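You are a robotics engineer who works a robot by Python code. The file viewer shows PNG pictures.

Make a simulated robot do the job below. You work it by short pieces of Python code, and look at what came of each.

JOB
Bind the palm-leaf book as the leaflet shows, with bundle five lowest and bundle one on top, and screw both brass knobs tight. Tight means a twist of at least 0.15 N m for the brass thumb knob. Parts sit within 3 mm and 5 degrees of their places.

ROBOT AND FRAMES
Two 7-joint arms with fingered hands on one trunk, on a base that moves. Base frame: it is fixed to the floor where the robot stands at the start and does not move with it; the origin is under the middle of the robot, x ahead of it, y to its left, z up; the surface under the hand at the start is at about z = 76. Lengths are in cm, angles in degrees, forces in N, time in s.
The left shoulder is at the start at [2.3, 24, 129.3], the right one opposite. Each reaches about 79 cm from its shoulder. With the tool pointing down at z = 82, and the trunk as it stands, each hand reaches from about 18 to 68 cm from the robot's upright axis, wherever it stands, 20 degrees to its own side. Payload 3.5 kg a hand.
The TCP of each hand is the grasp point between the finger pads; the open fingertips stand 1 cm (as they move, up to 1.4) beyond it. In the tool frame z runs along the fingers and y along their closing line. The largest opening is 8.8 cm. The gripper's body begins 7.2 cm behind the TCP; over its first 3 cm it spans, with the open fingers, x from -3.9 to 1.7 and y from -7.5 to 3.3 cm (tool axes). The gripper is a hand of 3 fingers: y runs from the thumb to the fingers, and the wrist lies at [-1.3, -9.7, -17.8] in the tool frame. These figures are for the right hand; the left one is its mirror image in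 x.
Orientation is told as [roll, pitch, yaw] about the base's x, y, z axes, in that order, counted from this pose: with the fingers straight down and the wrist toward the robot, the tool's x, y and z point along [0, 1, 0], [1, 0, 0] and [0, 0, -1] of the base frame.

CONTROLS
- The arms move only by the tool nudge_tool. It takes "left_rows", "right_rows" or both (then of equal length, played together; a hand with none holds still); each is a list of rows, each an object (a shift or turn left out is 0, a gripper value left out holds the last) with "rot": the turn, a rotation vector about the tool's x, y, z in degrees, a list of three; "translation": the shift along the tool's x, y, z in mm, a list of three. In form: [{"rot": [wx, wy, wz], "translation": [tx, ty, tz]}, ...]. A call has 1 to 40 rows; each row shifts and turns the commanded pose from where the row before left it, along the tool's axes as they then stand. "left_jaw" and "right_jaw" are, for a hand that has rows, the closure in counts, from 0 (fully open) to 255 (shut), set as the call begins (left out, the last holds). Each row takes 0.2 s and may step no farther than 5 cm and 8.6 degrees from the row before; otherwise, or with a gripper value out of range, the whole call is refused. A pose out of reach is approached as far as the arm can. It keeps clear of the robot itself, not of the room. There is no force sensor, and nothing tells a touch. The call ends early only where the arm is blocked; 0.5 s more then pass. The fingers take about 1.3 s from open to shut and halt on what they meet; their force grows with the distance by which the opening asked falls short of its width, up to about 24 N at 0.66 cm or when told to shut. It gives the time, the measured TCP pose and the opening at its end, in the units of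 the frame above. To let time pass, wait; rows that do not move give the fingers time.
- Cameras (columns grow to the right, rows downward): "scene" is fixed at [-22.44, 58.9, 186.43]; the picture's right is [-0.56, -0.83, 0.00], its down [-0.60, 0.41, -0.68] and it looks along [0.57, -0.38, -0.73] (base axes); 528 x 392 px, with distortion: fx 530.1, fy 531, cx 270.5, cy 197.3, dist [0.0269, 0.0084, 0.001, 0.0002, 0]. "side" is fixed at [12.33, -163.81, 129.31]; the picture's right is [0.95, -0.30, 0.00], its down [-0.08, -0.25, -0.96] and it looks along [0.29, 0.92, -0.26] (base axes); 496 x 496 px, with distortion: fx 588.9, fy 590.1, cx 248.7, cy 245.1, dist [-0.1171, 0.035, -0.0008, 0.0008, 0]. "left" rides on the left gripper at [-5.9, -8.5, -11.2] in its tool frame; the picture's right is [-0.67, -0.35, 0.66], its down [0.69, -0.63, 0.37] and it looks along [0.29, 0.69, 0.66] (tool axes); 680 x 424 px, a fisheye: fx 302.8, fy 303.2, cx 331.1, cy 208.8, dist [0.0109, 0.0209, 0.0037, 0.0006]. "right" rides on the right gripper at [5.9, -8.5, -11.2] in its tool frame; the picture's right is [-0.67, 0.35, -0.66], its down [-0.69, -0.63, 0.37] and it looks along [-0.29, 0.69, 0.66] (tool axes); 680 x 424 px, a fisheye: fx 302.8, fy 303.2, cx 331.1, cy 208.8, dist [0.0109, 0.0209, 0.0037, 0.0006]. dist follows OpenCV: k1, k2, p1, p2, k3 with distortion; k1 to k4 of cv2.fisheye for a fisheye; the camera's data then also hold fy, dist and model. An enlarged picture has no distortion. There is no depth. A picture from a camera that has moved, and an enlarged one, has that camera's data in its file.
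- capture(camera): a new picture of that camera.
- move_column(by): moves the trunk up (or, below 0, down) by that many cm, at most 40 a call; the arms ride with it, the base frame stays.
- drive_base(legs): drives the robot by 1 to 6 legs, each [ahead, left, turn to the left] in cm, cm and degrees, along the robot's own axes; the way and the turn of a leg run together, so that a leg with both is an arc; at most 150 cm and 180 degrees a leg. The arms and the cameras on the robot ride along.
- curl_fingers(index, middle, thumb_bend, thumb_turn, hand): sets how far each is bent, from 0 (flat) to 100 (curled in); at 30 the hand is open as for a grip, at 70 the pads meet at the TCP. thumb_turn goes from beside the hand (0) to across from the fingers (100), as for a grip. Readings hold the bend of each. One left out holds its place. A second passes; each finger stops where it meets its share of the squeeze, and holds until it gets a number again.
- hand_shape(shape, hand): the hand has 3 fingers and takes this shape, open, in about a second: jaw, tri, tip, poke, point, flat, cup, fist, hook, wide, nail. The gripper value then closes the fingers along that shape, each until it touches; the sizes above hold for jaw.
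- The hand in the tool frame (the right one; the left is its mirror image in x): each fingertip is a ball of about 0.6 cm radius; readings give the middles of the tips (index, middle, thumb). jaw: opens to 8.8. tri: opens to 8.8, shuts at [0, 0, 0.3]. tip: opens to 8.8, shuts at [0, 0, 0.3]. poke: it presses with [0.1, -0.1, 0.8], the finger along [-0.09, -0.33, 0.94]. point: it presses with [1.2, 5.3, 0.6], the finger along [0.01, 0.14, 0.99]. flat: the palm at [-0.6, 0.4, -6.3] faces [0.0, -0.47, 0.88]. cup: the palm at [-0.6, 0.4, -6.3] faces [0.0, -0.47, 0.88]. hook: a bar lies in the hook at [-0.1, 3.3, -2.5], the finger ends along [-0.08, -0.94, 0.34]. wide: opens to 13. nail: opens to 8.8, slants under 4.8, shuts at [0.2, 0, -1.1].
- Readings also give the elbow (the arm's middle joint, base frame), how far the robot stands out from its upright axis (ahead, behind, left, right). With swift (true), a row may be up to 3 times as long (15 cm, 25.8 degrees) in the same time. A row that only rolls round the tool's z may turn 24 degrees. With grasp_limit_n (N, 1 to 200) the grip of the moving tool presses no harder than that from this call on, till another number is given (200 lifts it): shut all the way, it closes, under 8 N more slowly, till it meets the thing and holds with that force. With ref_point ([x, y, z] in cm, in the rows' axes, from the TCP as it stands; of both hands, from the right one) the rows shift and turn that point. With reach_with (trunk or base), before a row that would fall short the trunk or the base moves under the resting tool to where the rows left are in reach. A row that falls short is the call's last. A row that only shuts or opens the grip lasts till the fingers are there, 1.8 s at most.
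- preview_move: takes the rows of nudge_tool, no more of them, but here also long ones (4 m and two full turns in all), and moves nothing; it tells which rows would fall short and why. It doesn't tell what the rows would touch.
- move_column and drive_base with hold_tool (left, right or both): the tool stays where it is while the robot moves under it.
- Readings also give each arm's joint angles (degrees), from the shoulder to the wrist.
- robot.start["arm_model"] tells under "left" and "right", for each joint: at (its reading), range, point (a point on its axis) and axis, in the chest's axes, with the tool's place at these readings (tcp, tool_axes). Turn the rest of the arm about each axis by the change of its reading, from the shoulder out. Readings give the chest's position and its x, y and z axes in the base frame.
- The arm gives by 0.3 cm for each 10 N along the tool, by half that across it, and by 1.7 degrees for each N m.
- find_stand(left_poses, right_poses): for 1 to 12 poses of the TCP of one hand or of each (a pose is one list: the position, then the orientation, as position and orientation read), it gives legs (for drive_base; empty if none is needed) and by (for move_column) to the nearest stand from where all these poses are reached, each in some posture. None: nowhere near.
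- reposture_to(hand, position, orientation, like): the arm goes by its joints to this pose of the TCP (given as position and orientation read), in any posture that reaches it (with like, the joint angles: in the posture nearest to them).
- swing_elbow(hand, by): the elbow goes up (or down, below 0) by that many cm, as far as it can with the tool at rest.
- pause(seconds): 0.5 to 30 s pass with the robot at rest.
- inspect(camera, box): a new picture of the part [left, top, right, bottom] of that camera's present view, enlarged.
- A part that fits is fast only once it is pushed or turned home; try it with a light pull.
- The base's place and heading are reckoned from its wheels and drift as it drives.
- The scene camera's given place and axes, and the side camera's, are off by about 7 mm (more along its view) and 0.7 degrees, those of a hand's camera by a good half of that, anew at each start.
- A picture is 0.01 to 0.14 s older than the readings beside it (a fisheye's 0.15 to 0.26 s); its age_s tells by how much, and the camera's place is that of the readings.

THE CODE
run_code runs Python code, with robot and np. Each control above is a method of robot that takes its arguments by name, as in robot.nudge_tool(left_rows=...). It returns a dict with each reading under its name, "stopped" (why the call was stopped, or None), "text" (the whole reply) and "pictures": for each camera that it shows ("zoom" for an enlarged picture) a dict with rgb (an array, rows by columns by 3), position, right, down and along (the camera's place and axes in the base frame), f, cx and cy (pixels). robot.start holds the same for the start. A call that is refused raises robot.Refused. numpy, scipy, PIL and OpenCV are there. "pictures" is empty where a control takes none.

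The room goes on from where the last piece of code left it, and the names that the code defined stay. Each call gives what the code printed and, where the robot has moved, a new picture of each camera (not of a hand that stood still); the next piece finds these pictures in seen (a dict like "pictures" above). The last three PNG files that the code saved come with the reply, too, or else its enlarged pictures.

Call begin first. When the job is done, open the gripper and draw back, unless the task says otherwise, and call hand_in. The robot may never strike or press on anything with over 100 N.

Request:
begin()

```text
The code runs in /workdir/runs/start0.
time_s: 0.0
left_position: [39.26, 19.81, 107.57]
left_orientation: [0.1, 0.1, 0.0]
left_finger_gap: 8.77
left_shape: jaw
left_bend: [30.0, 30.0, 30.0, 97.0]
left_fingertips: [[-0.56, 4.85, 0.15], [0.99, 5.02, 0.34], [-0.04, -4.99, 0.15]]
left_joint angles: [19.7, -9.3, 3.8, 135.9, 53.7, -153.8, 58.5]
left_elbow: [13.55, 18.47, 101.69]
right_position: [52.78, -19.21, 105.87]
right_orientation: [0.0, 0.1, 0.0]
right_finger_gap: 8.74
right_shape: jaw
right_bend: [30.0, 30.0, 30.0, 97.0]
right_fingertips: [[0.5, 4.95, 0.23], [-0.86, 5.0, 0.29], [0.05, -4.98, 0.16]]
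right_joint angles: [34.2, 7.1, -0.2, 104.1, 45.7, -122.5, 53.0]
right_elbow: [21.29, -25.35, 105.32]
trunk travel left (down, up): [-36.6, 8.9]
robot x, y, heading: [-0.32, -0.17, 0.1]
stands out: [59.2, 23.0, 30.6, 30.9]
chest position: [-2.06, -0.08, 129.1]
chest axes: [[0.9997, 0.0, -0.0242], [0.0, 1.0, 0.0002], [0.0242, -0.0002, 0.9997]]
at 0 s; pictures: scene, right, left, side
```

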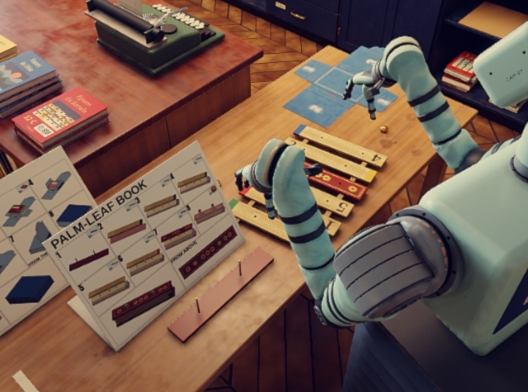

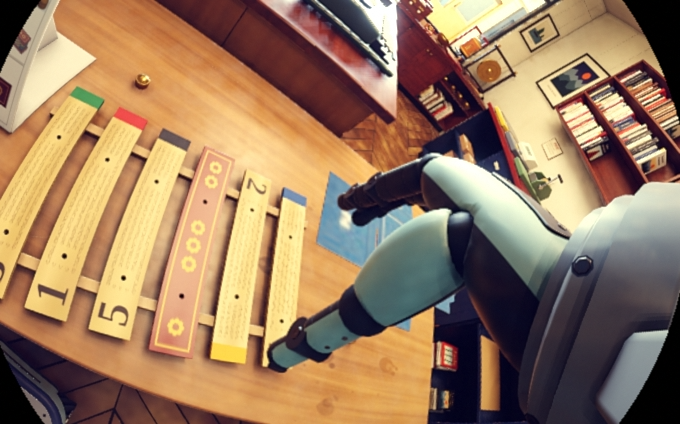

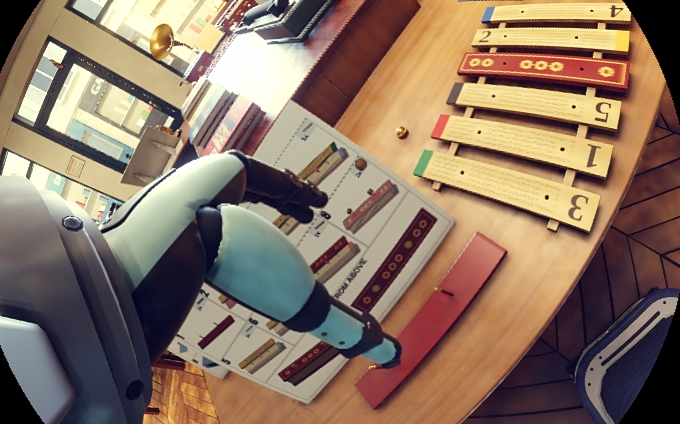

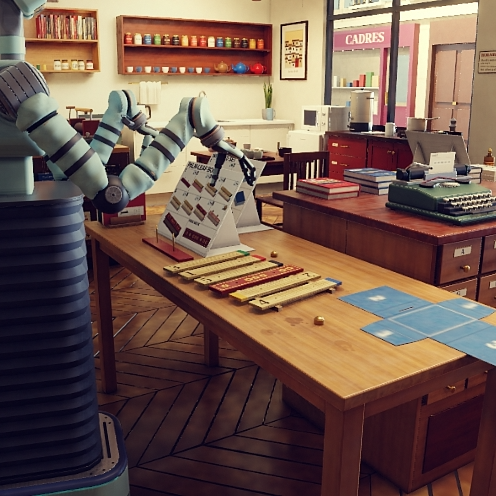

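```python
from PIL import Image
import cv2, json
print(robot.start.keys())
for k,v in robot.start['pictures'].items():
    print(k,{a:b for a,b in v.items() if a!='rgb'})
print(robot.start['arm_model'])
def zoom(cam,box,name=None):
    r=robot.inspect(camera=cam,box=box)
    p=r['pictures']['zoom']
    if name: Image.fromarray(p['rgb']).save(name)
    return p
p=zoom('scene',[40,135,260,355],'a.png'); print(p['rgb'].shape,{a:b for a,b in p.items() if a!='rgb'})
p=zoom('scene',[130,140,250,260],'b.png')
p=zoom('scene',[60,215,180,335],'c.png')
```

```text
dict_keys(['stopped', 'text', 'time_s', 'left_position', 'left_orientation', 'left_finger_gap', 'left_shape', 'left_bend', 'left_fingertips', 'left_joint angles', 'left_elbow', 'right_position', 'right_orientation', 'right_finger_gap', 'right_shape', 'right_bend', 'right_fingertips', 'right_joint angles', 'right_elbow', 'trunk travel left (down, up)', 'robot x, y, heading', 'stands out', 'chest position', 'chest axes', 'pictures', 'arm_model'])
scene {'position': array([-22.44,  58.9 , 186.43]), 'right': array([-0.5593, -0.8289,  0.    ]), 'down': array([-0.604 ,  0.4076, -0.6849]), 'along': array([ 0.5677, -0.3831, -0.7287]), 'f': 530.1, 'cx': 270.5, 'cy': 197.3, 'fy': 531.0, 'dist': array([0.0269, 0.0084, 0.001 , 0.0002, 0.    ]), 'model': 'radial', 'age_s': 0.081}
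right {'position': array([ 44.45, -13.43, 117.08]), 'right': array([ 0.3493, -0.6698,  0.6552]), 'down': array([-0.6294, -0.6857, -0.3656]), 'along': array([ 0.6942, -0.2847, -0.661 ]), 'f': 302.8, 'cx': 331.1, 'cy': 208.8, 'fy': 303.2, 'dist': array([0.0109, 0.0209, 0.0037, 0.0006]), 'model': 'fisheye', 'age_s': 0.175}
left {'position': array([ 30.63,  14.1 , 118.8 ]), 'right': array([-0.3492, -0.669 , -0.6562]), 'down': array([-0.6303,  0.6859, -0.3638]), 'along': array([ 0.6934,  0.2866, -0.6612]), 'f': 302.8, 'cx': 331.1, 'cy': 208.8, 'fy': 303.2, 'dist': array([0.0109, 0.0209, 0.0037, 0.0006]), 'model': 'fisheye', 'age_s': 0.201}
side {'position': array([  12.33, -163.81,  129.31]), 'right': array([ 0.955 , -0.2966,  0.    ]), 'down': array([-0.0784, -0.2524, -0.9645]), 'along': array([ 0.2861,  0.9211, -0.2643]), 'f': 588.9, 'cx': 248.7, 'cy': 245.1, 'fy': 590.1, 'dist': array([-0.1171,  0.035 , -0.0008,  0.0008,  0.    ]), 'model': 'radial', 'age_s': 0.095}
{'left': {'at': [19.65, -9.31, 3.77, 135.87, 53.67, -153.75, 58.49], 'range': [[-66.0, 170.0], [-23.0, 147.0], [-147.0, 147.0], [2.0, 144.0], [-164.0, 164.0], [-164.0, 164.0], [-172.0, 172.0]], 'point': [[3.75, 17.32, 0.11], [4.42, 24.03, 0.22], [7.16, 22.43, -8.24], [16.28, 18.59, -27.07], [22.91, 19.1, -20.16], [31.53, 21.11, -2.85], [34.95, 21.11, -7.16]], 'axis': [[0.0006, -0.9554, -0.2954], [0.9411, -0.0993, 0.3231], [-0.3028, 0.1773, 0.9364], [-0.0881, -0.9835, 0.1577], [-0.4434, -0.1031, -0.8904], [-0.8892, -0.4526, -0.0666], [-0.6212, 0.0001, 0.7836]], 'slides': [False, False, False, False, False, False, False], 'tcp': [41.65, 19.83, -20.39], 'tool_axes': [[0.0, 1.0, -0.0002], [0.9997, 0.0, 0.0245], [0.0245, -0.0002, -0.9997]]}, 'right': {'at': [34.19, 7.05, -0.19, 104.09, 45.68, -122.49, 52.96], 'range':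 [[-66.0, 170.0], [-23.0, 147.0], [-147.0, 147.0], [2.0, 144.0], [-164.0, 164.0], [-164.0, 164.0], [-172.0, 172.0]], 'point': [[3.75, -17.28, 0.12], [4.87, -23.92, 0.45], [9.88, -24.57, -7.04], [23.96, -25.61, -22.95], [32.19, -24.03, -18.28], [45.13, -20.49, -4.22], [48.55, -20.49, -8.53]], 'axis': [[-0.0006, -0.9553, 0.2957], [-0.8261, -0.1662, -0.5384], [0.5548, -0.0726, -0.8288], [0.1014, -0.9829, 0.154], [0.666, 0.1821, 0.7234], [0.8523, -0.5217, 0.0381], [0.6217, -0.0002, -0.7832]], 'slides': [False, False, False, False, False, False, False], 'tcp': [55.27, -19.23, -21.75], 'tool_axes': [[0.0001, 1.0, -0.0002], [0.9997, -0.0001, 0.0252], [0.0252, -0.0002, -0.9997]]}}
(393, 528, 3) {'position': array([-22.44,  58.9 , 186.43]), 'right': array([-0.5593, -0.8289,  0.    ]), 'down': array([-0.604 ,  0.4076, -0.6849]), 'along': array([ 0.5677, -0.3831, -0.7287]), 'f': 950.4, 'cx': 478.8, 'cy': 111.4, 'age_s': 0.081}
at 0 s; pictures: a.png, b.png, c.png
```

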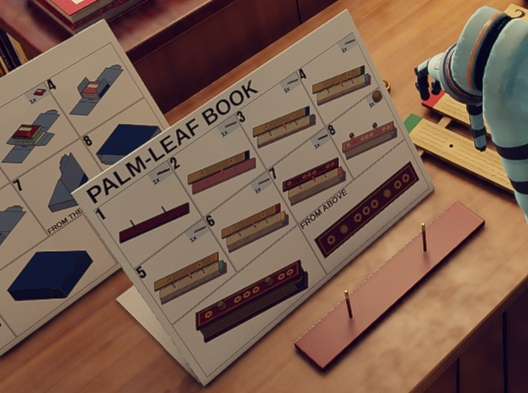

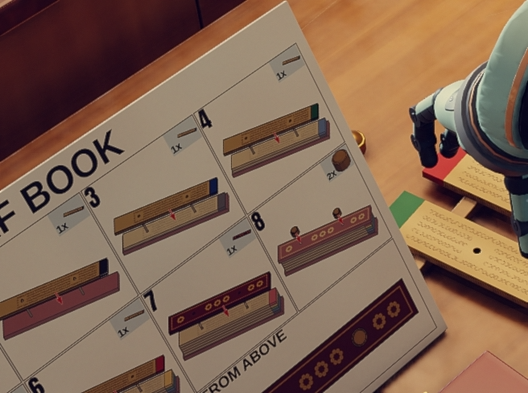

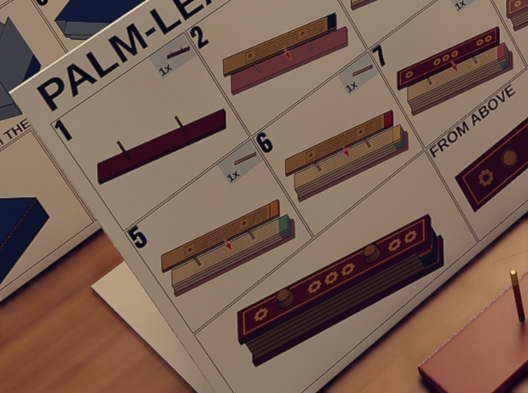

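```python
def zoom(cam,box,name=None,sc=2):
    r=robot.inspect(camera=cam,box=box)
    p=r['pictures']['zoom']
    if name:
        im=Image.fromarray(p['rgb']); im=im.resize((im.width*sc,im.height*sc),Image.LANCZOS); im.save(name)
    return p
p=zoom('scene',[165,215,253,281],'a.png')
p=zoom('scene',[100,265,188,331],'b.png')
p=zoom('left',[250,90,470,330],'c.png')
```

```text
at 0 s; pictures: a.png, b.png, c.png
```

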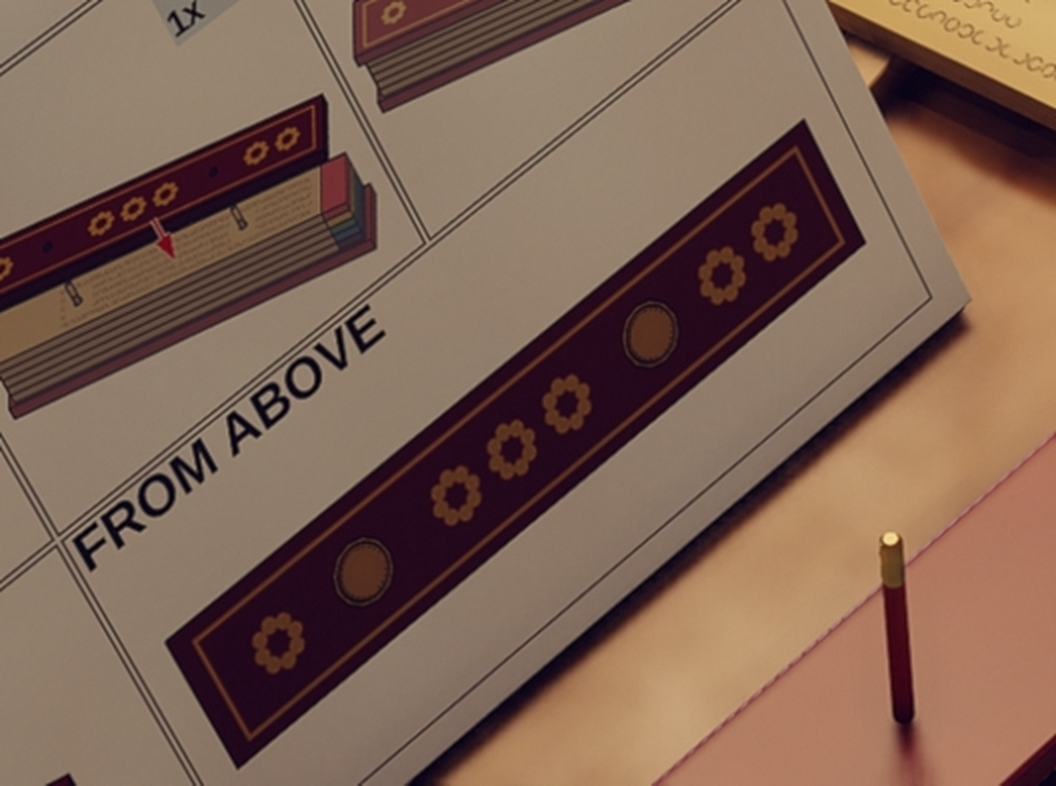

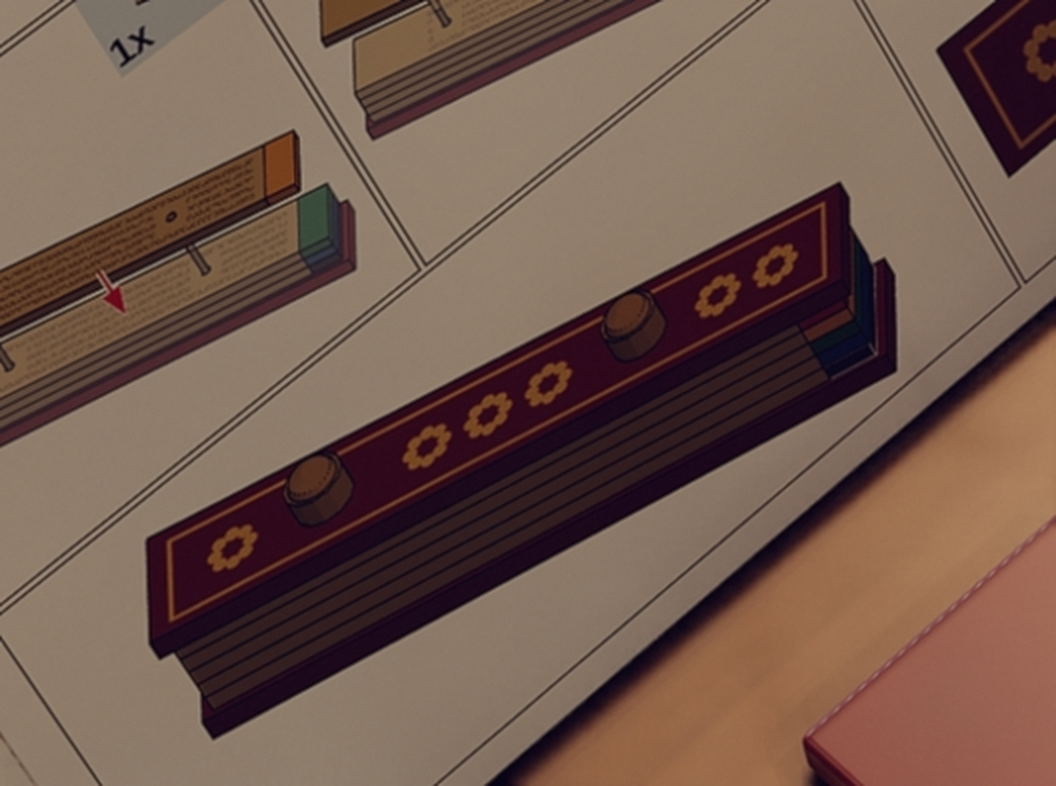

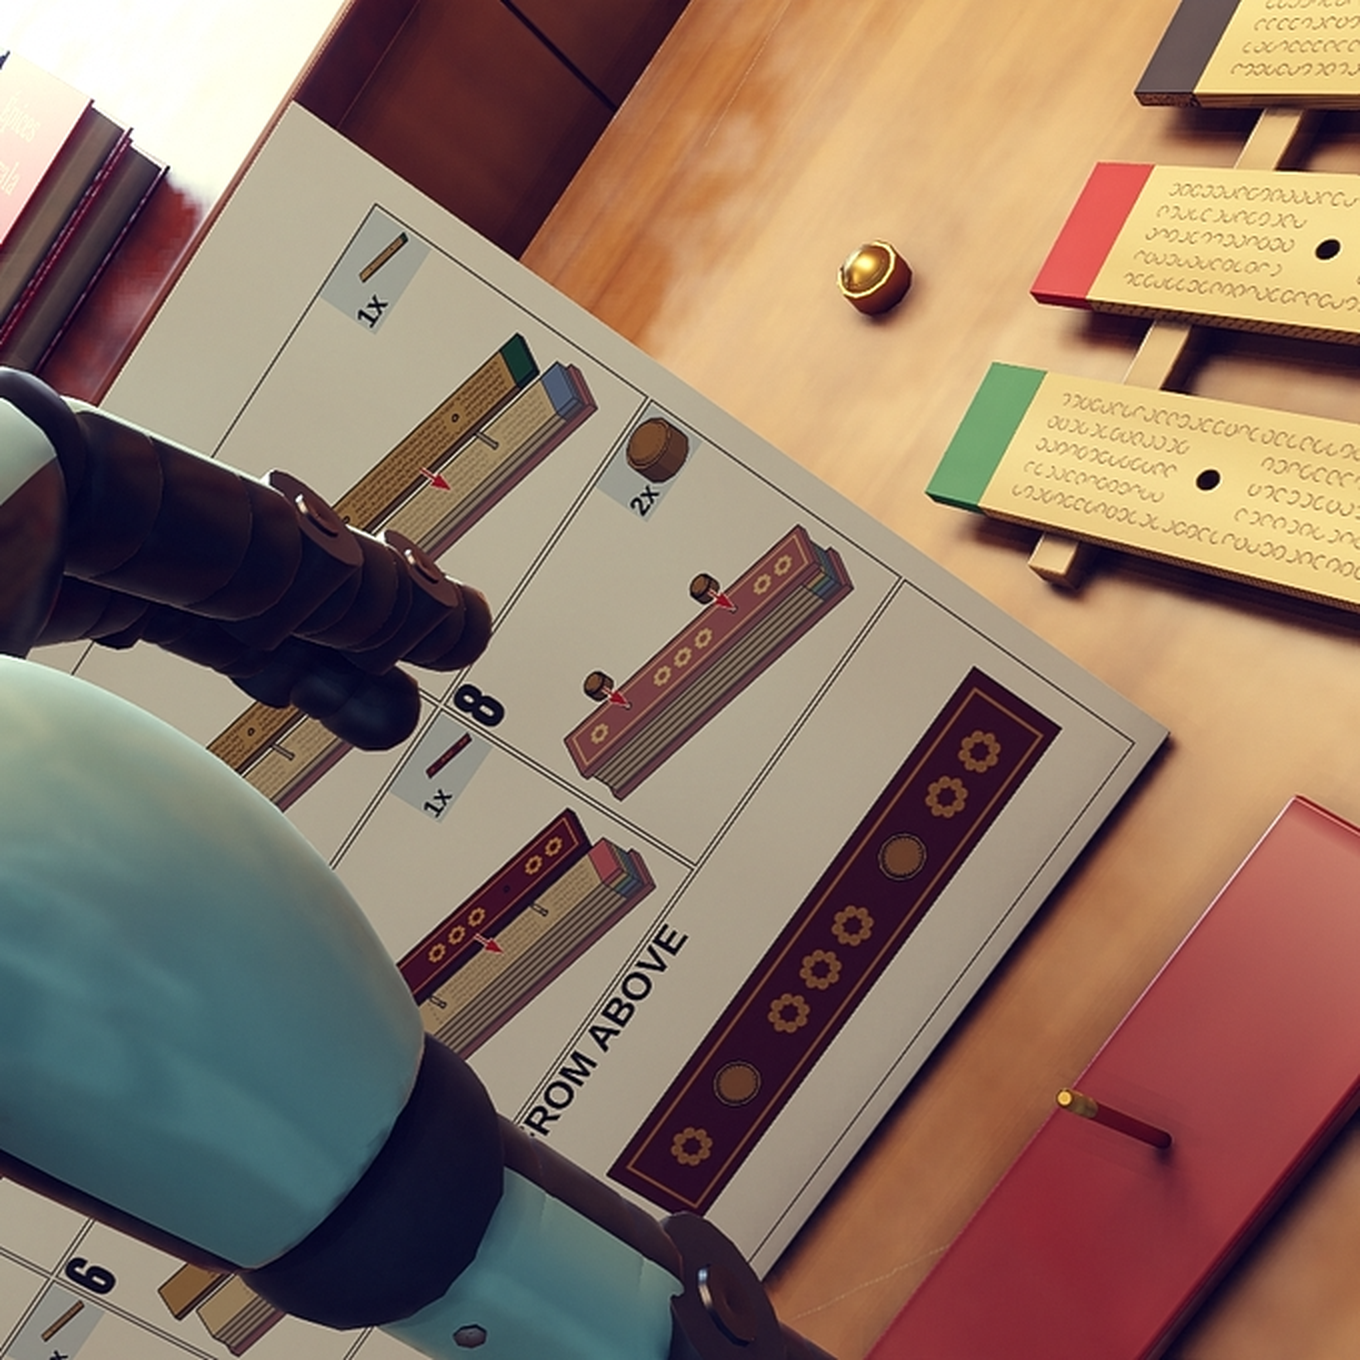

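```python
p=zoom('left',[390,0,660,250],'a.png')
p=zoom('right',[0,60,340,390],'b.png')
p=zoom('left',[340,220,530,420],'c.png')
```

```text
at 0 s; pictures: a.png, b.png, c.png
```

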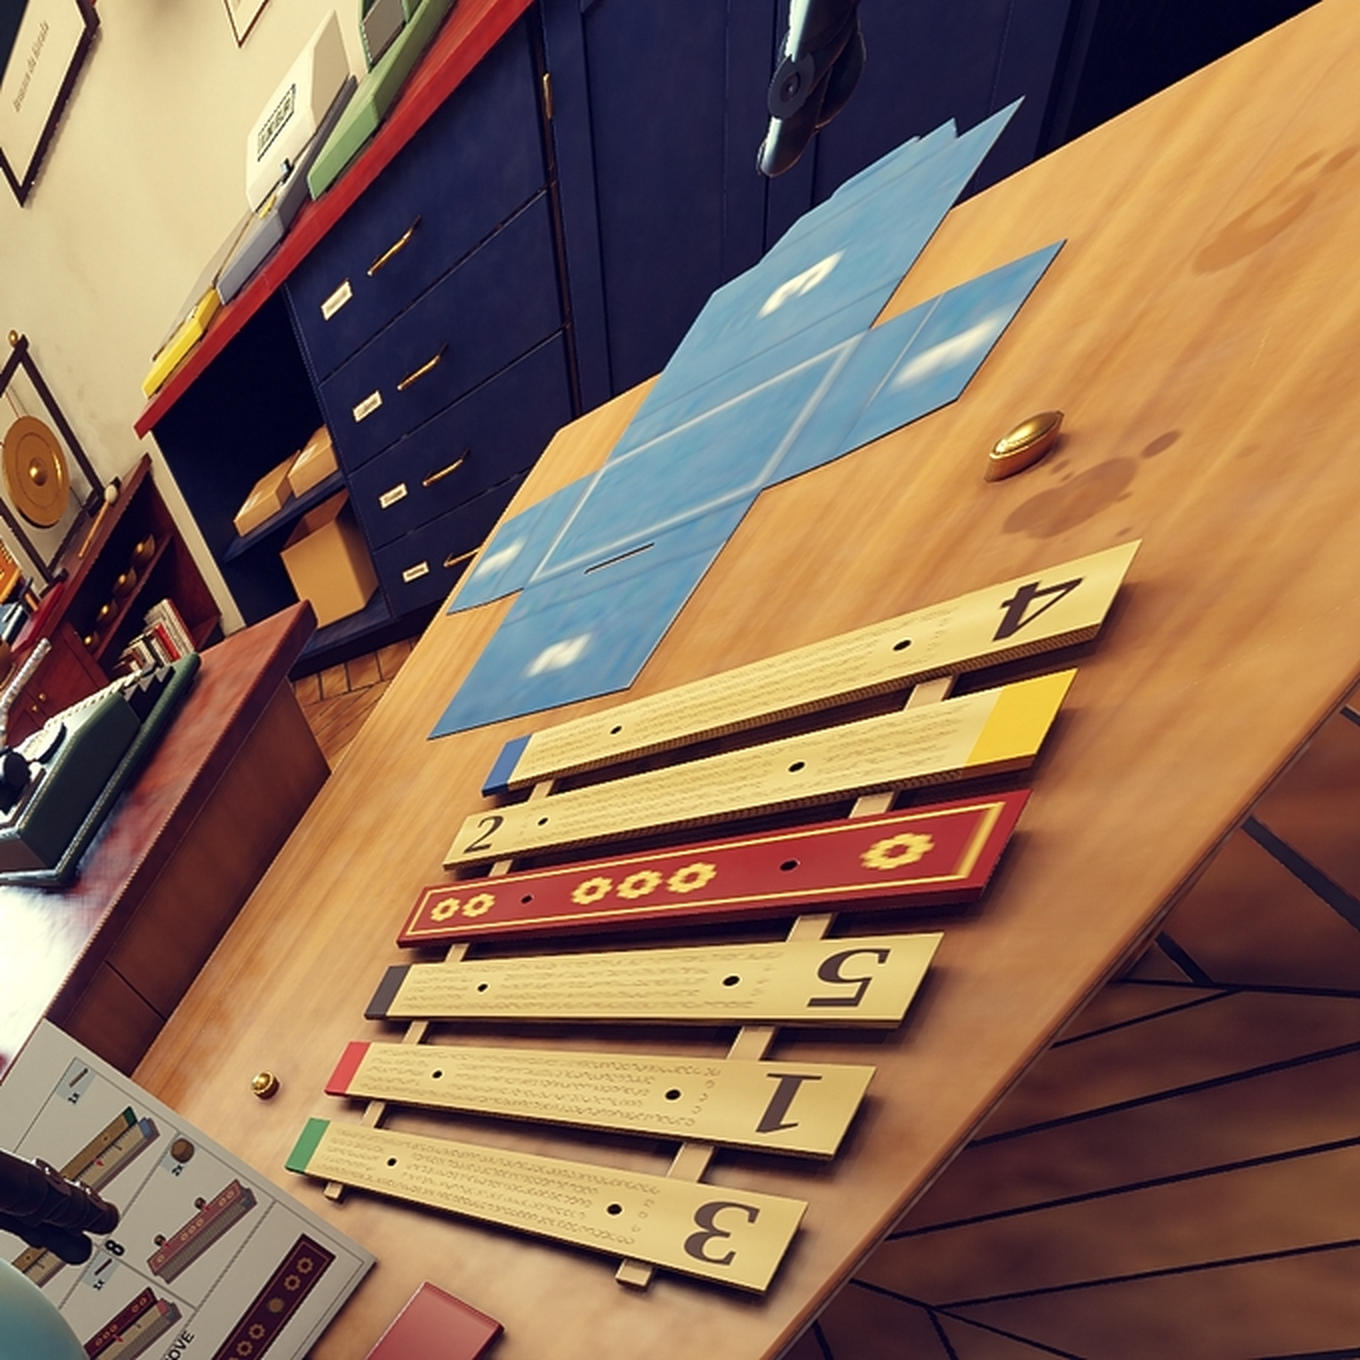

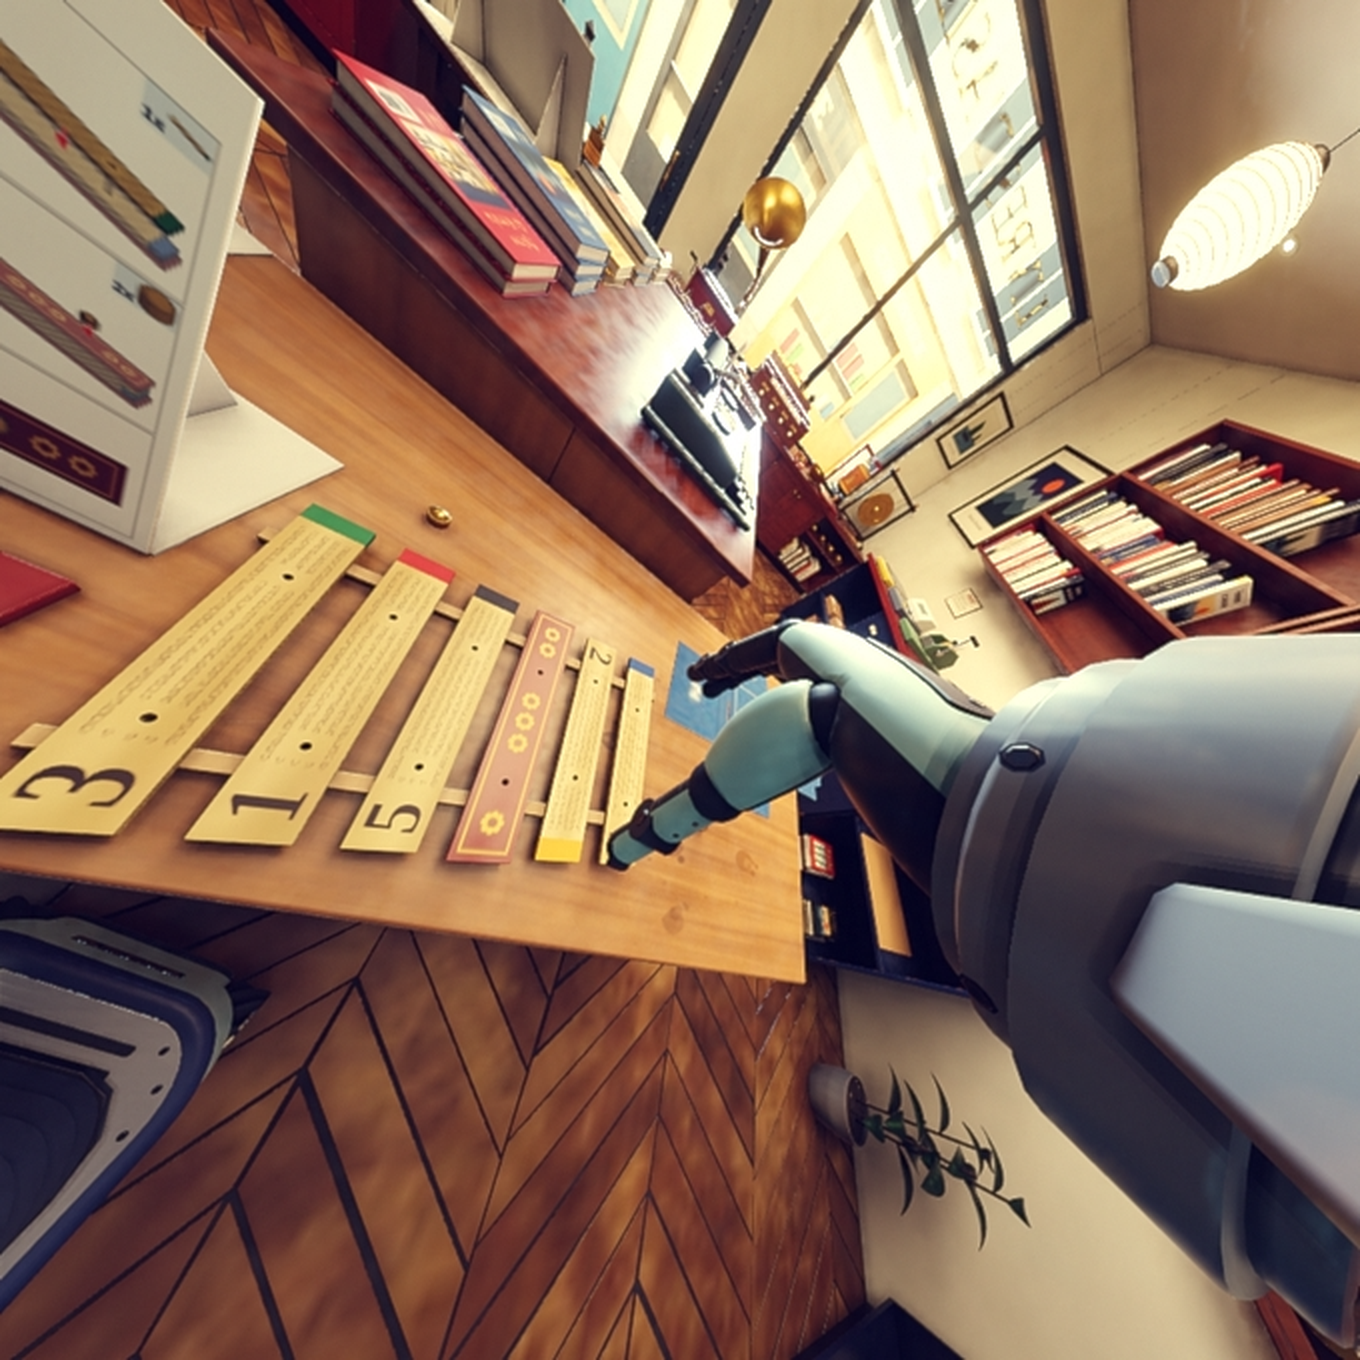

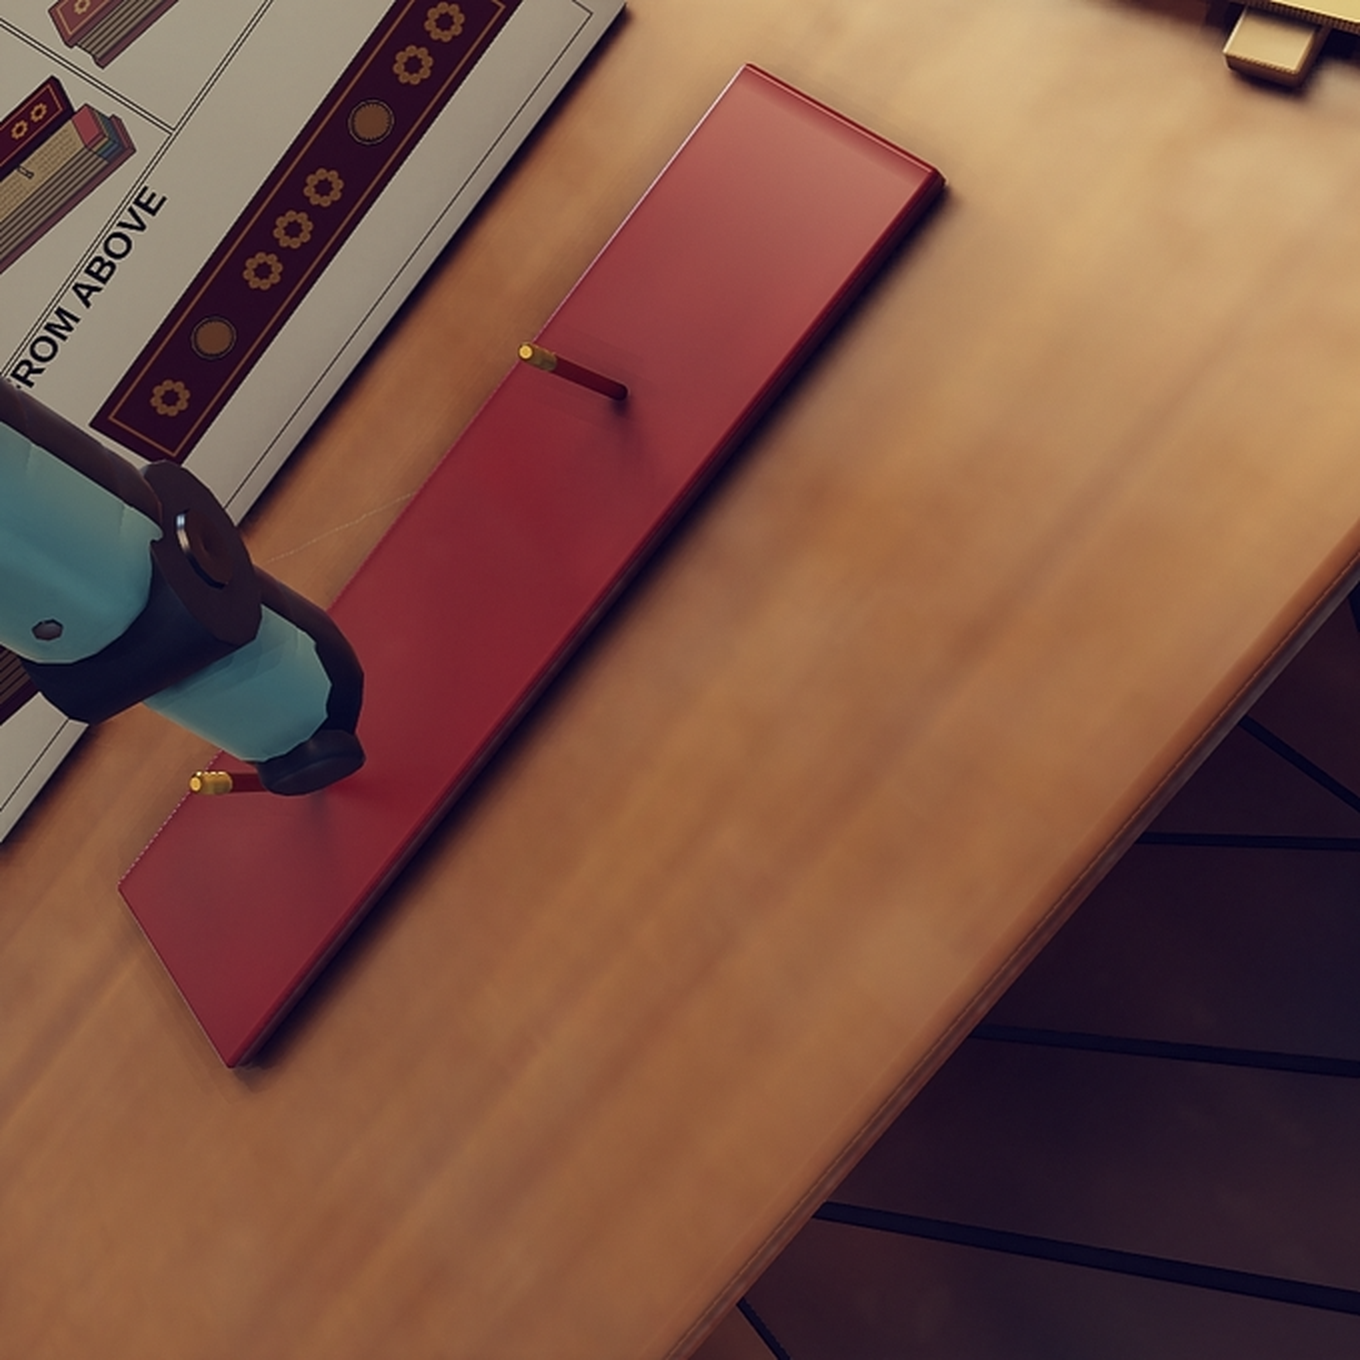

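```python
lib = r'''
import numpy as np, cv2
from PIL import Image, ImageDraw
from scipy.spatial.transform import Rotation as Rot
R0=np.array([[0,1,0],[1,0,0],[0,0,-1.]]).T
def o2R(o): return Rot.from_euler('xyz',o,degrees=True).as_matrix()@R0
def R2o(R): return Rot.from_matrix(R@R0.T).as_euler('xyz',degrees=True)
def camR(p):
    M=np.array([p['right'],p['down'],p['along']],float).T
    U,_,V=np.linalg.svd(M); return U@V
def proj(p,P):
    P=np.atleast_2d(np.array(P,float)); c=(P-np.array(p['position']))@camR(p)
    f=p['f']; fy=p.get('fy',f); m=p.get('model')
    if m=='fisheye':
        r=np.hypot(c[:,0],c[:,1]); th=np.arctan2(r,c[:,2]); k=p['dist']
        td=th*(1+k[0]*th**2+k[1]*th**4+k[2]*th**6+k[3]*th**8); s=td/np.maximum(r,1e-9)
        x=c[:,0]*s;y=c[:,1]*s
    else:
        x=c[:,0]/c[:,2];y=c[:,1]/c[:,2]
        if m=='radial':
            k1,k2,p1,p2,k3=p['dist']; r2=x*x+y*y; d=1+k1*r2+k2*r2**2+k3*r2**3
            x,y=x*d+2*p1*x*y+p2*(r2+2*x*x), y*d+p1*(r2+2*y*y)+2*p2*x*y
    return np.stack([f*x+p['cx'],fy*y+p['cy']],1)
def rayc(p,u,v):
    f=p['f']; fy=p.get('fy',f); m=p.get('model')
    x=(u-p['cx'])/f; y=(v-p['cy'])/fy
    if m=='fisheye':
        td=np.hypot(x,y); k=p['dist']; th=td
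        for i in range(30): th=td/(1+k[0]*th**2+k[1]*th**4+k[2]*th**6+k[3]*th**8)
        d=np.array([np.sin(th)*x/max(td,1e-9),np.sin(th)*y/max(td,1e-9),np.cos(th)])
    elif m=='radial':
        q=cv2.undistortPoints(np.array([[[x,y]]],float),np.eye(3),np.array(p['dist'],float))[0,0]; d=np.array([q[0],q[1],1])
    else: d=np.array([x,y,1.])
    return d/np.linalg.norm(d)
def ray(p,u,v): return camR(p)@rayc(p,u,v)
def onz(p,u,v,z):
    d=ray(p,u,v); o=np.array(p['position'],float); return o+d*(z-o[2])/d[2]
def tri(obs):
    A=np.zeros((3,3));b=np.zeros(3)
    for p,u,v in obs:
        d=ray(p,u,v); M=np.eye(3)-np.outer(d,d); A+=M; b+=M@np.array(p['position'])
    P=np.linalg.solve(A,b)
    return P,[float(np.linalg.norm(np.cross(P-np.array(p['position']),ray(p,u,v)))) for p,u,v in obs]
def ortho(p,z,xr,yr,s=15,name=None,grid=5):
    xs=xr[1]-(np.arange(int((xr[1]-xr[0])*s))+0.)/s; ys=yr[1]-(np.arange(int((yr[1]-yr[0])*s))+0.)/s
    X,Y=np.meshgrid(xs,ys,indexing='ij'); P=np.stack([X.ravel(),Y.ravel(),np.full(X.size,z)],1)
    uv=proj(p,P).astype(np.float32)
    im=cv2.remap(p['rgb'],uv[:,0].reshape(X.shape),uv[:,1].reshape(X.shape),cv2.INTER_CUBIC)
    if name:
        I=Image.fromarray(im); D=ImageDraw.Draw(I,'RGBA')
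        if grid:
            for x in np.arange(np.ceil(xr[0]/grid)*grid,xr[1],grid):
                r=(xr[1]-x)*s; D.line([(0,r),(I.width,r)],fill=(0,255,255,90)); D.text((2,r),'%g'%x,fill=(255,255,255,255))
            for y in np.arange(np.ceil(yr[0]/grid)*grid,yr[1],grid):
                c=(yr[1]-y)*s; D.line([(c,0),(c,I.height)],fill=(0,255,255,90)); D.text((c+2,2),'%g'%y,fill=(255,255,255,255))
        I.save(name)
    return im
'''
open('lib.py','w').write(lib); exec(lib)
np.set_printoptions(precision=2,suppress=True,linewidth=160)
S=robot.start['pictures']
ortho(S['left'],77.5,(25,85),(-45,55),12,'a.png')
ortho(S['right'],77.5,(25,85),(-45,55),12,'b.png')
ortho(S['scene'],77,(25,85),(-45,55),12,'c.png');
```

```text
at 0 s; pictures: a.png, b.png, c.png
```

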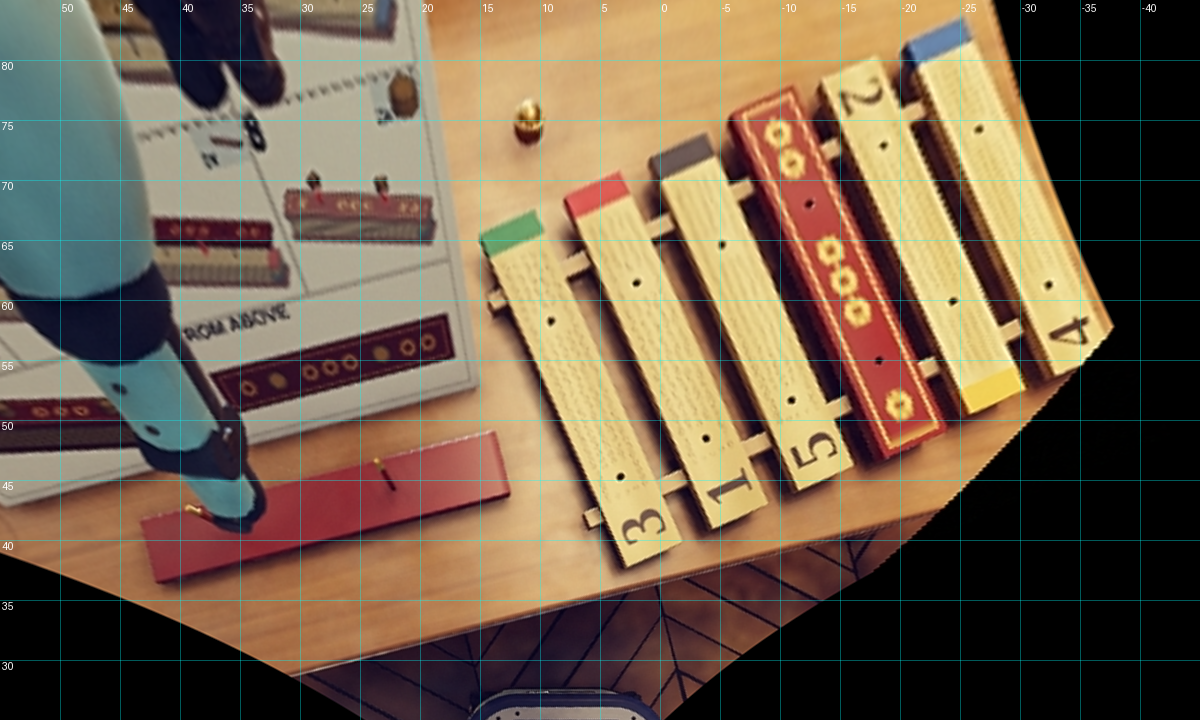

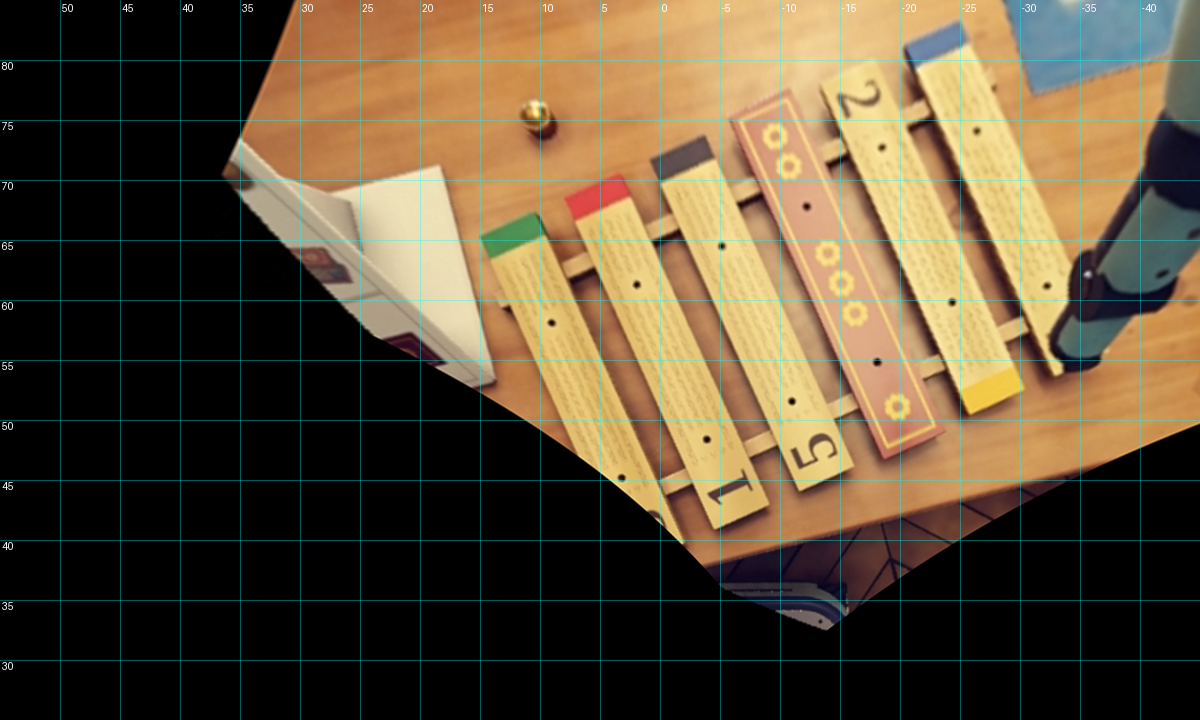

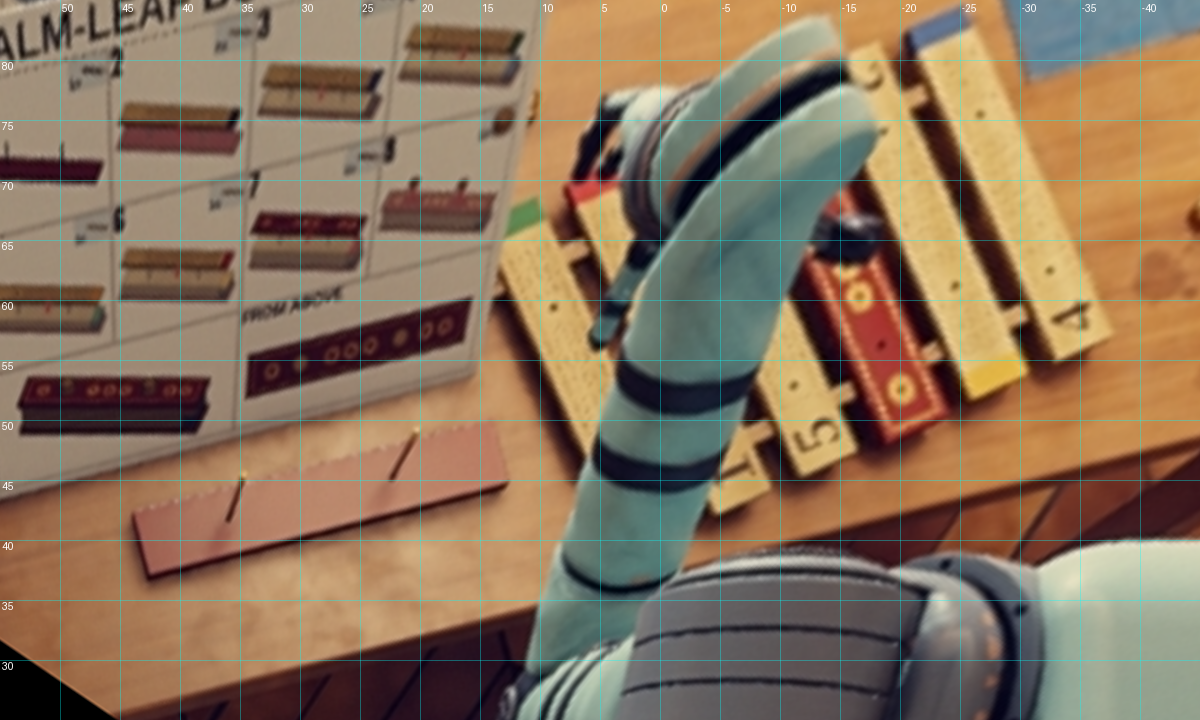

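```python
def fs(**k):
    try:
        r=robot.find_stand(**k); return r['text'] if isinstance(r,dict) else r
    except Exception as e: return str(e)
C={'3':(52.5,6.5),'1':(55.6,-0.6),'5':(58.8,-7.7),'c':(62.1,-14.8),'2':(65.5,-21.7),'4':(68.5,-29.0)}
place=[[42.7,29,77,0,0,13.5],[42.7,29,88,0,0,13.5]]
pk=lambda n,y:[[C[n][0],C[n][1],77,0,0,y],[C[n][0],C[n][1],88,0,0,y]]
print('R place',fs(right_poses=place))
print('L place',fs(left_poses=place))
for n in C:
    print(n,'R114',fs(right_poses=pk(n,114)),'| R114+place',fs(right_poses=pk(n,114)+place), '| L114+place',fs(left_poses=pk(n,114)+place))
print('2 R',fs(right_poses=pk('2',-66)),fs(right_poses=pk('2',-66)+place),'L',fs(left_poses=pk('2',-66)+place))
print('all',fs(right_poses=pk('3',114)+pk('4',114)+place))
```

```text
R place legs: [[0.0, 22.5, 0.0]]
by: -10.0
L place legs: []
by: 0.0
3 R114 legs: [[7.5, 7.5, 0.0]]
by: -20.0 | R114+place legs: [[0.0, 7.5, 0.0], [0.0, 0.0, 15.0]]
by: -20.0 | L114+place legs: [[15.0, -7.5, 0.0]]
by: -10.0
1 R114 legs: [[7.5, 7.5, 0.0]]
by: -20.0 | R114+place legs: [[0.0, 0.0, 30.0]]
by: -20.0 | L114+place legs: [[7.5, -15.0, 0.0]]
by: -30.0
5 R114 legs: [[7.5, 0.0, 0.0]]
by: -30.0 | R114+place legs: [[0.0, 0.0, 30.0]]
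by: -20.0 | L114+place legs: [[15.0, -22.5, 0.0]]
by: -20.0
c R114 legs: [[7.5, 0.0, 0.0]]
by: -30.0 | R114+place legs: [[15.0, 15.0, 0.0]]
by: -20.0 | L114+place legs: [[22.5, -22.5, 0.0]]
by: -20.0
2 R114 legs: [[15.0, 0.0, 0.0]]
by: -30.0 | R114+place legs: [[7.5, 0.0, 0.0], [0.0, 0.0, 30.0]]
by: -30.0 | L114+place legs: [[22.5, -30.0, 0.0]]
by: -20.0
4 R114 legs: [[15.0, -7.5, 0.0]]
by: -30.0 | R114+place legs: [[7.5, -7.5, 0.0], [0.0, 0.0, 30.0]]
by: -30.0 | L114+place legs: [[30.0, -30.0, 0.0]]
by: -30.0
2 R legs: [[7.5, 0.0, 0.0]]
by: -20.0 legs: [[0.0, 7.5, 0.0], [0.0, 0.0, 15.0]]
by: -20.0 L legs: [[15.0, -22.5, 0.0]]
by: -20.0
all legs: [[7.5, -7.5, 0.0], [0.0, 0.0, 30.0]]
by: -30.0
at 0 s; pictures: scene, side
```

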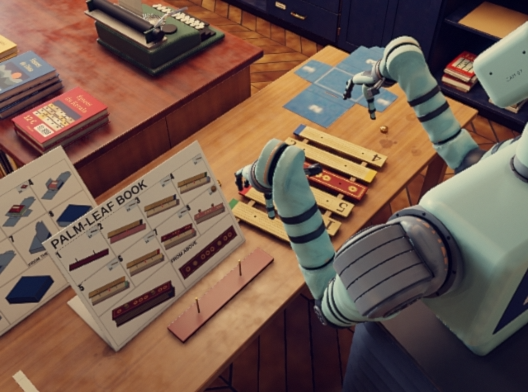

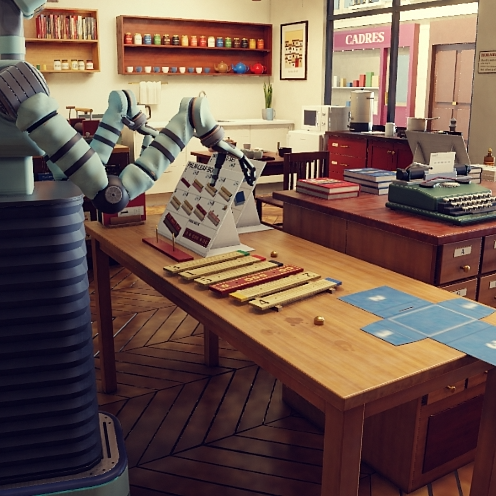

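```python
lib2=r'''
from scipy.optimize import least_squares
AM=robot.start['arm_model']
def rodr(a,t):
    K=np.array([[0,-a[2],a[1]],[a[2],0,-a[0]],[-a[1],a[0],0]]); return np.eye(3)+np.sin(t)*K+(1-np.cos(t))*K@K
_AM={h:dict(ax=np.array(AM[h]['axis'])/np.linalg.norm(AM[h]['axis'],axis=1)[:,None],pt=np.array(AM[h]['point']),at=np.array(AM[h]['at']),rg=np.array(AM[h]['range']),tcp=np.array(AM[h]['tcp']),T=np.array(AM[h]['tool_axes']).T) for h in AM}
def fk(h,q,jac=False):
    m=_AM[h]; R=np.eye(3); t=np.zeros(3); pts=[];axs=[]
    for i in range(7):
        pts.append(R@m['pt'][i]+t); axs.append(R@m['ax'][i])
        Ri=rodr(m['ax'][i],np.radians(q[i]-m['at'][i])); t=t+R@(m['pt'][i]-Ri@m['pt'][i]); R=R@Ri
    p=R@m['tcp']+t; Rt=R@m['T']
    if jac:
        J=np.array([np.r_[np.cross(a,p-c),a*20] for a,c in zip(axs,pts)]).T
        return p,Rt,np.array(pts),J
    return p,Rt,np.array(pts)
def ik(h,p,R,q0,it=60,cen=0.0):
    m=_AM[h]; q=np.array(q0,float); lo=m['rg'][:,0]+2; hi=m['rg'][:,1]-2
    for k in range(it):
        pp,Rt,pts,J=fk(h,q,True); e=np.r_[p-pp,20*Rot.from_matrix(R@Rt.T).as_rotvec()]
        n=np.linalg.norm(e)
        if n<0.05: break
        if n>10: e=e*10/n
        act=np.ones(7)
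        for _ in range(3):
            Ja=J*act; dq=np.degrees(Ja.T@np.linalg.solve(Ja@Ja.T+2*np.eye(6),e))
            bad=((q<=lo)&(dq<0))|((q>=hi)&(dq>0))
            if not bad.any(): break
            act[bad]=0
        q=np.clip(q+dq,lo,hi)
    return q,n
def tochest(P,R,stand):
    x,y,hd,z=stand; Rz=Rot.from_euler('z',hd,degrees=True).as_matrix()
    c=np.array([x,y,0])+Rz@np.array([-1.75,0,z]); Rc=Rz@Rot.from_euler('y',1.4,degrees=True).as_matrix()
    return Rc.T@(np.array(P)-c),Rc.T@R,c,Rc
'''
open('lib2.py','w').write(lib2); exec(lib2)
rng=np.random.default_rng(0)
def sweep(h,P,stand,q0=None):
    out=[]
    q=_AM[h]['at'] if q0 is None else q0
    p,R,c,Rc=tochest(P,o2R([0,0,stand[2]]),stand); qs,n=ik(h,p,R,q,200)
    if n>0.2: return 'none'
    for sg in (-1,1):
        q=qs; y=stand[2]
        while abs(y)<360:
            p,R,c,Rc=tochest(P,o2R([0,0,y+sg*8]),stand); q2,n=ik(h,p,R,q)
            if n>0.2: break
            q=q2;y+=sg*8
        out.append((y,np.round(q)))
    return out
for z in (129,115,105):
  for P in [(42,0,78),(42,-20,78),(50,-20,78),(55,-10,78),(42,20,78)]:
    print(z,P,sweep('right',P,(0,0,0,z)))
```

```text
129 (42, 0, 78) [(-72, array([  41.,  -21.,  -32.,   30.,   11., -109.,  159.])), (128, array([ 57.,  -4., -62.,  11., 123., -84., -95.]))]
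129 (42, -20, 78) [(-136, array([ 68., -21., 121.,  39., -98., -89., 166.])), (280, array([  68.,   22., -117.,   72.,   90.,  -90., -170.]))]
129 (50, -20, 78) [(-96, array([ 50.,  -9.,  23.,  19., -25., -96., 149.])), (88, array([ 46.,  20., -34.,  25., 110., -77., -81.]))]
129 (55, -10, 78) [(-48, array([ 54., -11., -12.,  11., -15., -67., 115.])), (64, array([ 54.,   6., -31.,  11.,  97., -52., -69.]))]
129 (42, 20, 78) none
115 (42, 0, 78) [(-72, array([  32.,  -21.,  -27.,   69.,   27., -154.,  167.])), (304, array([  52.,    4.,  -65.,   79.,   85., -157., -168.]))]
115 (42, -20, 78) [(-112, array([  28.,  -21.,   10.,   83.,    9., -158.,  168.])), (296, array([  66.,   43.,  -91.,  105.,   90., -123., -170.]))]
115 (50, -20, 78) [(-136, array([  75.,  -19.,   94.,   40.,  -62., -119.,  170.])), (152, array([  64.,   15.,  -28.,   18.,  114., -137.,  -93.]))]
115 (55, -10, 78) [(-88, array([  63.,  -16.,   18.,   27.,  -10., -118.,  150.])), (104, array([  62.,   12.,  -22.,   25.,  101., -100.,  -66.]))]
115 (42, 20, 78) [(-8, array([ 60., -21., -65.,  48.,  39., -99., 118.])), (112, array([ 74., -20., -50.,  11., 111., -74., -62.]))]
105 (42, 0, 78) [(-48, array([  30.,  -21.,  -29.,   93.,   28., -162.,  139.])), (320, array([  68.,   16.,  -70.,   98.,  109., -162., -165.]))]
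105 (42, -20, 78) [(-80, array([  25.,  -21.,    0.,  107.,    0., -153.,  123.])), (304, array([  55.,   47.,  -63.,  118.,  112., -162., -162.]))]
105 (50, -20, 78) [(-112, array([  54.,  -21.,   30.,   69.,    0., -160.,  164.])), (176, array([  73.,   29.,  -64.,   42.,  162., -154.,  -82.]))]
105 (55, -10, 78) [(-104, array([  74.,  -18.,   36.,   31.,   -5., -144.,  170.])), (120, array([  69.,   11.,  -10.,   29.,  107., -130.,  -55.]))]
105 (42, 20, 78) [(-32, array([  90.,  -21.,  -79.,   43.,   89., -117.,  154.])), (128, array([ 84., -18., -37.,  16., 112., -98., -58.]))]
at 0 s; pictures: none, as the robot has not moved
```

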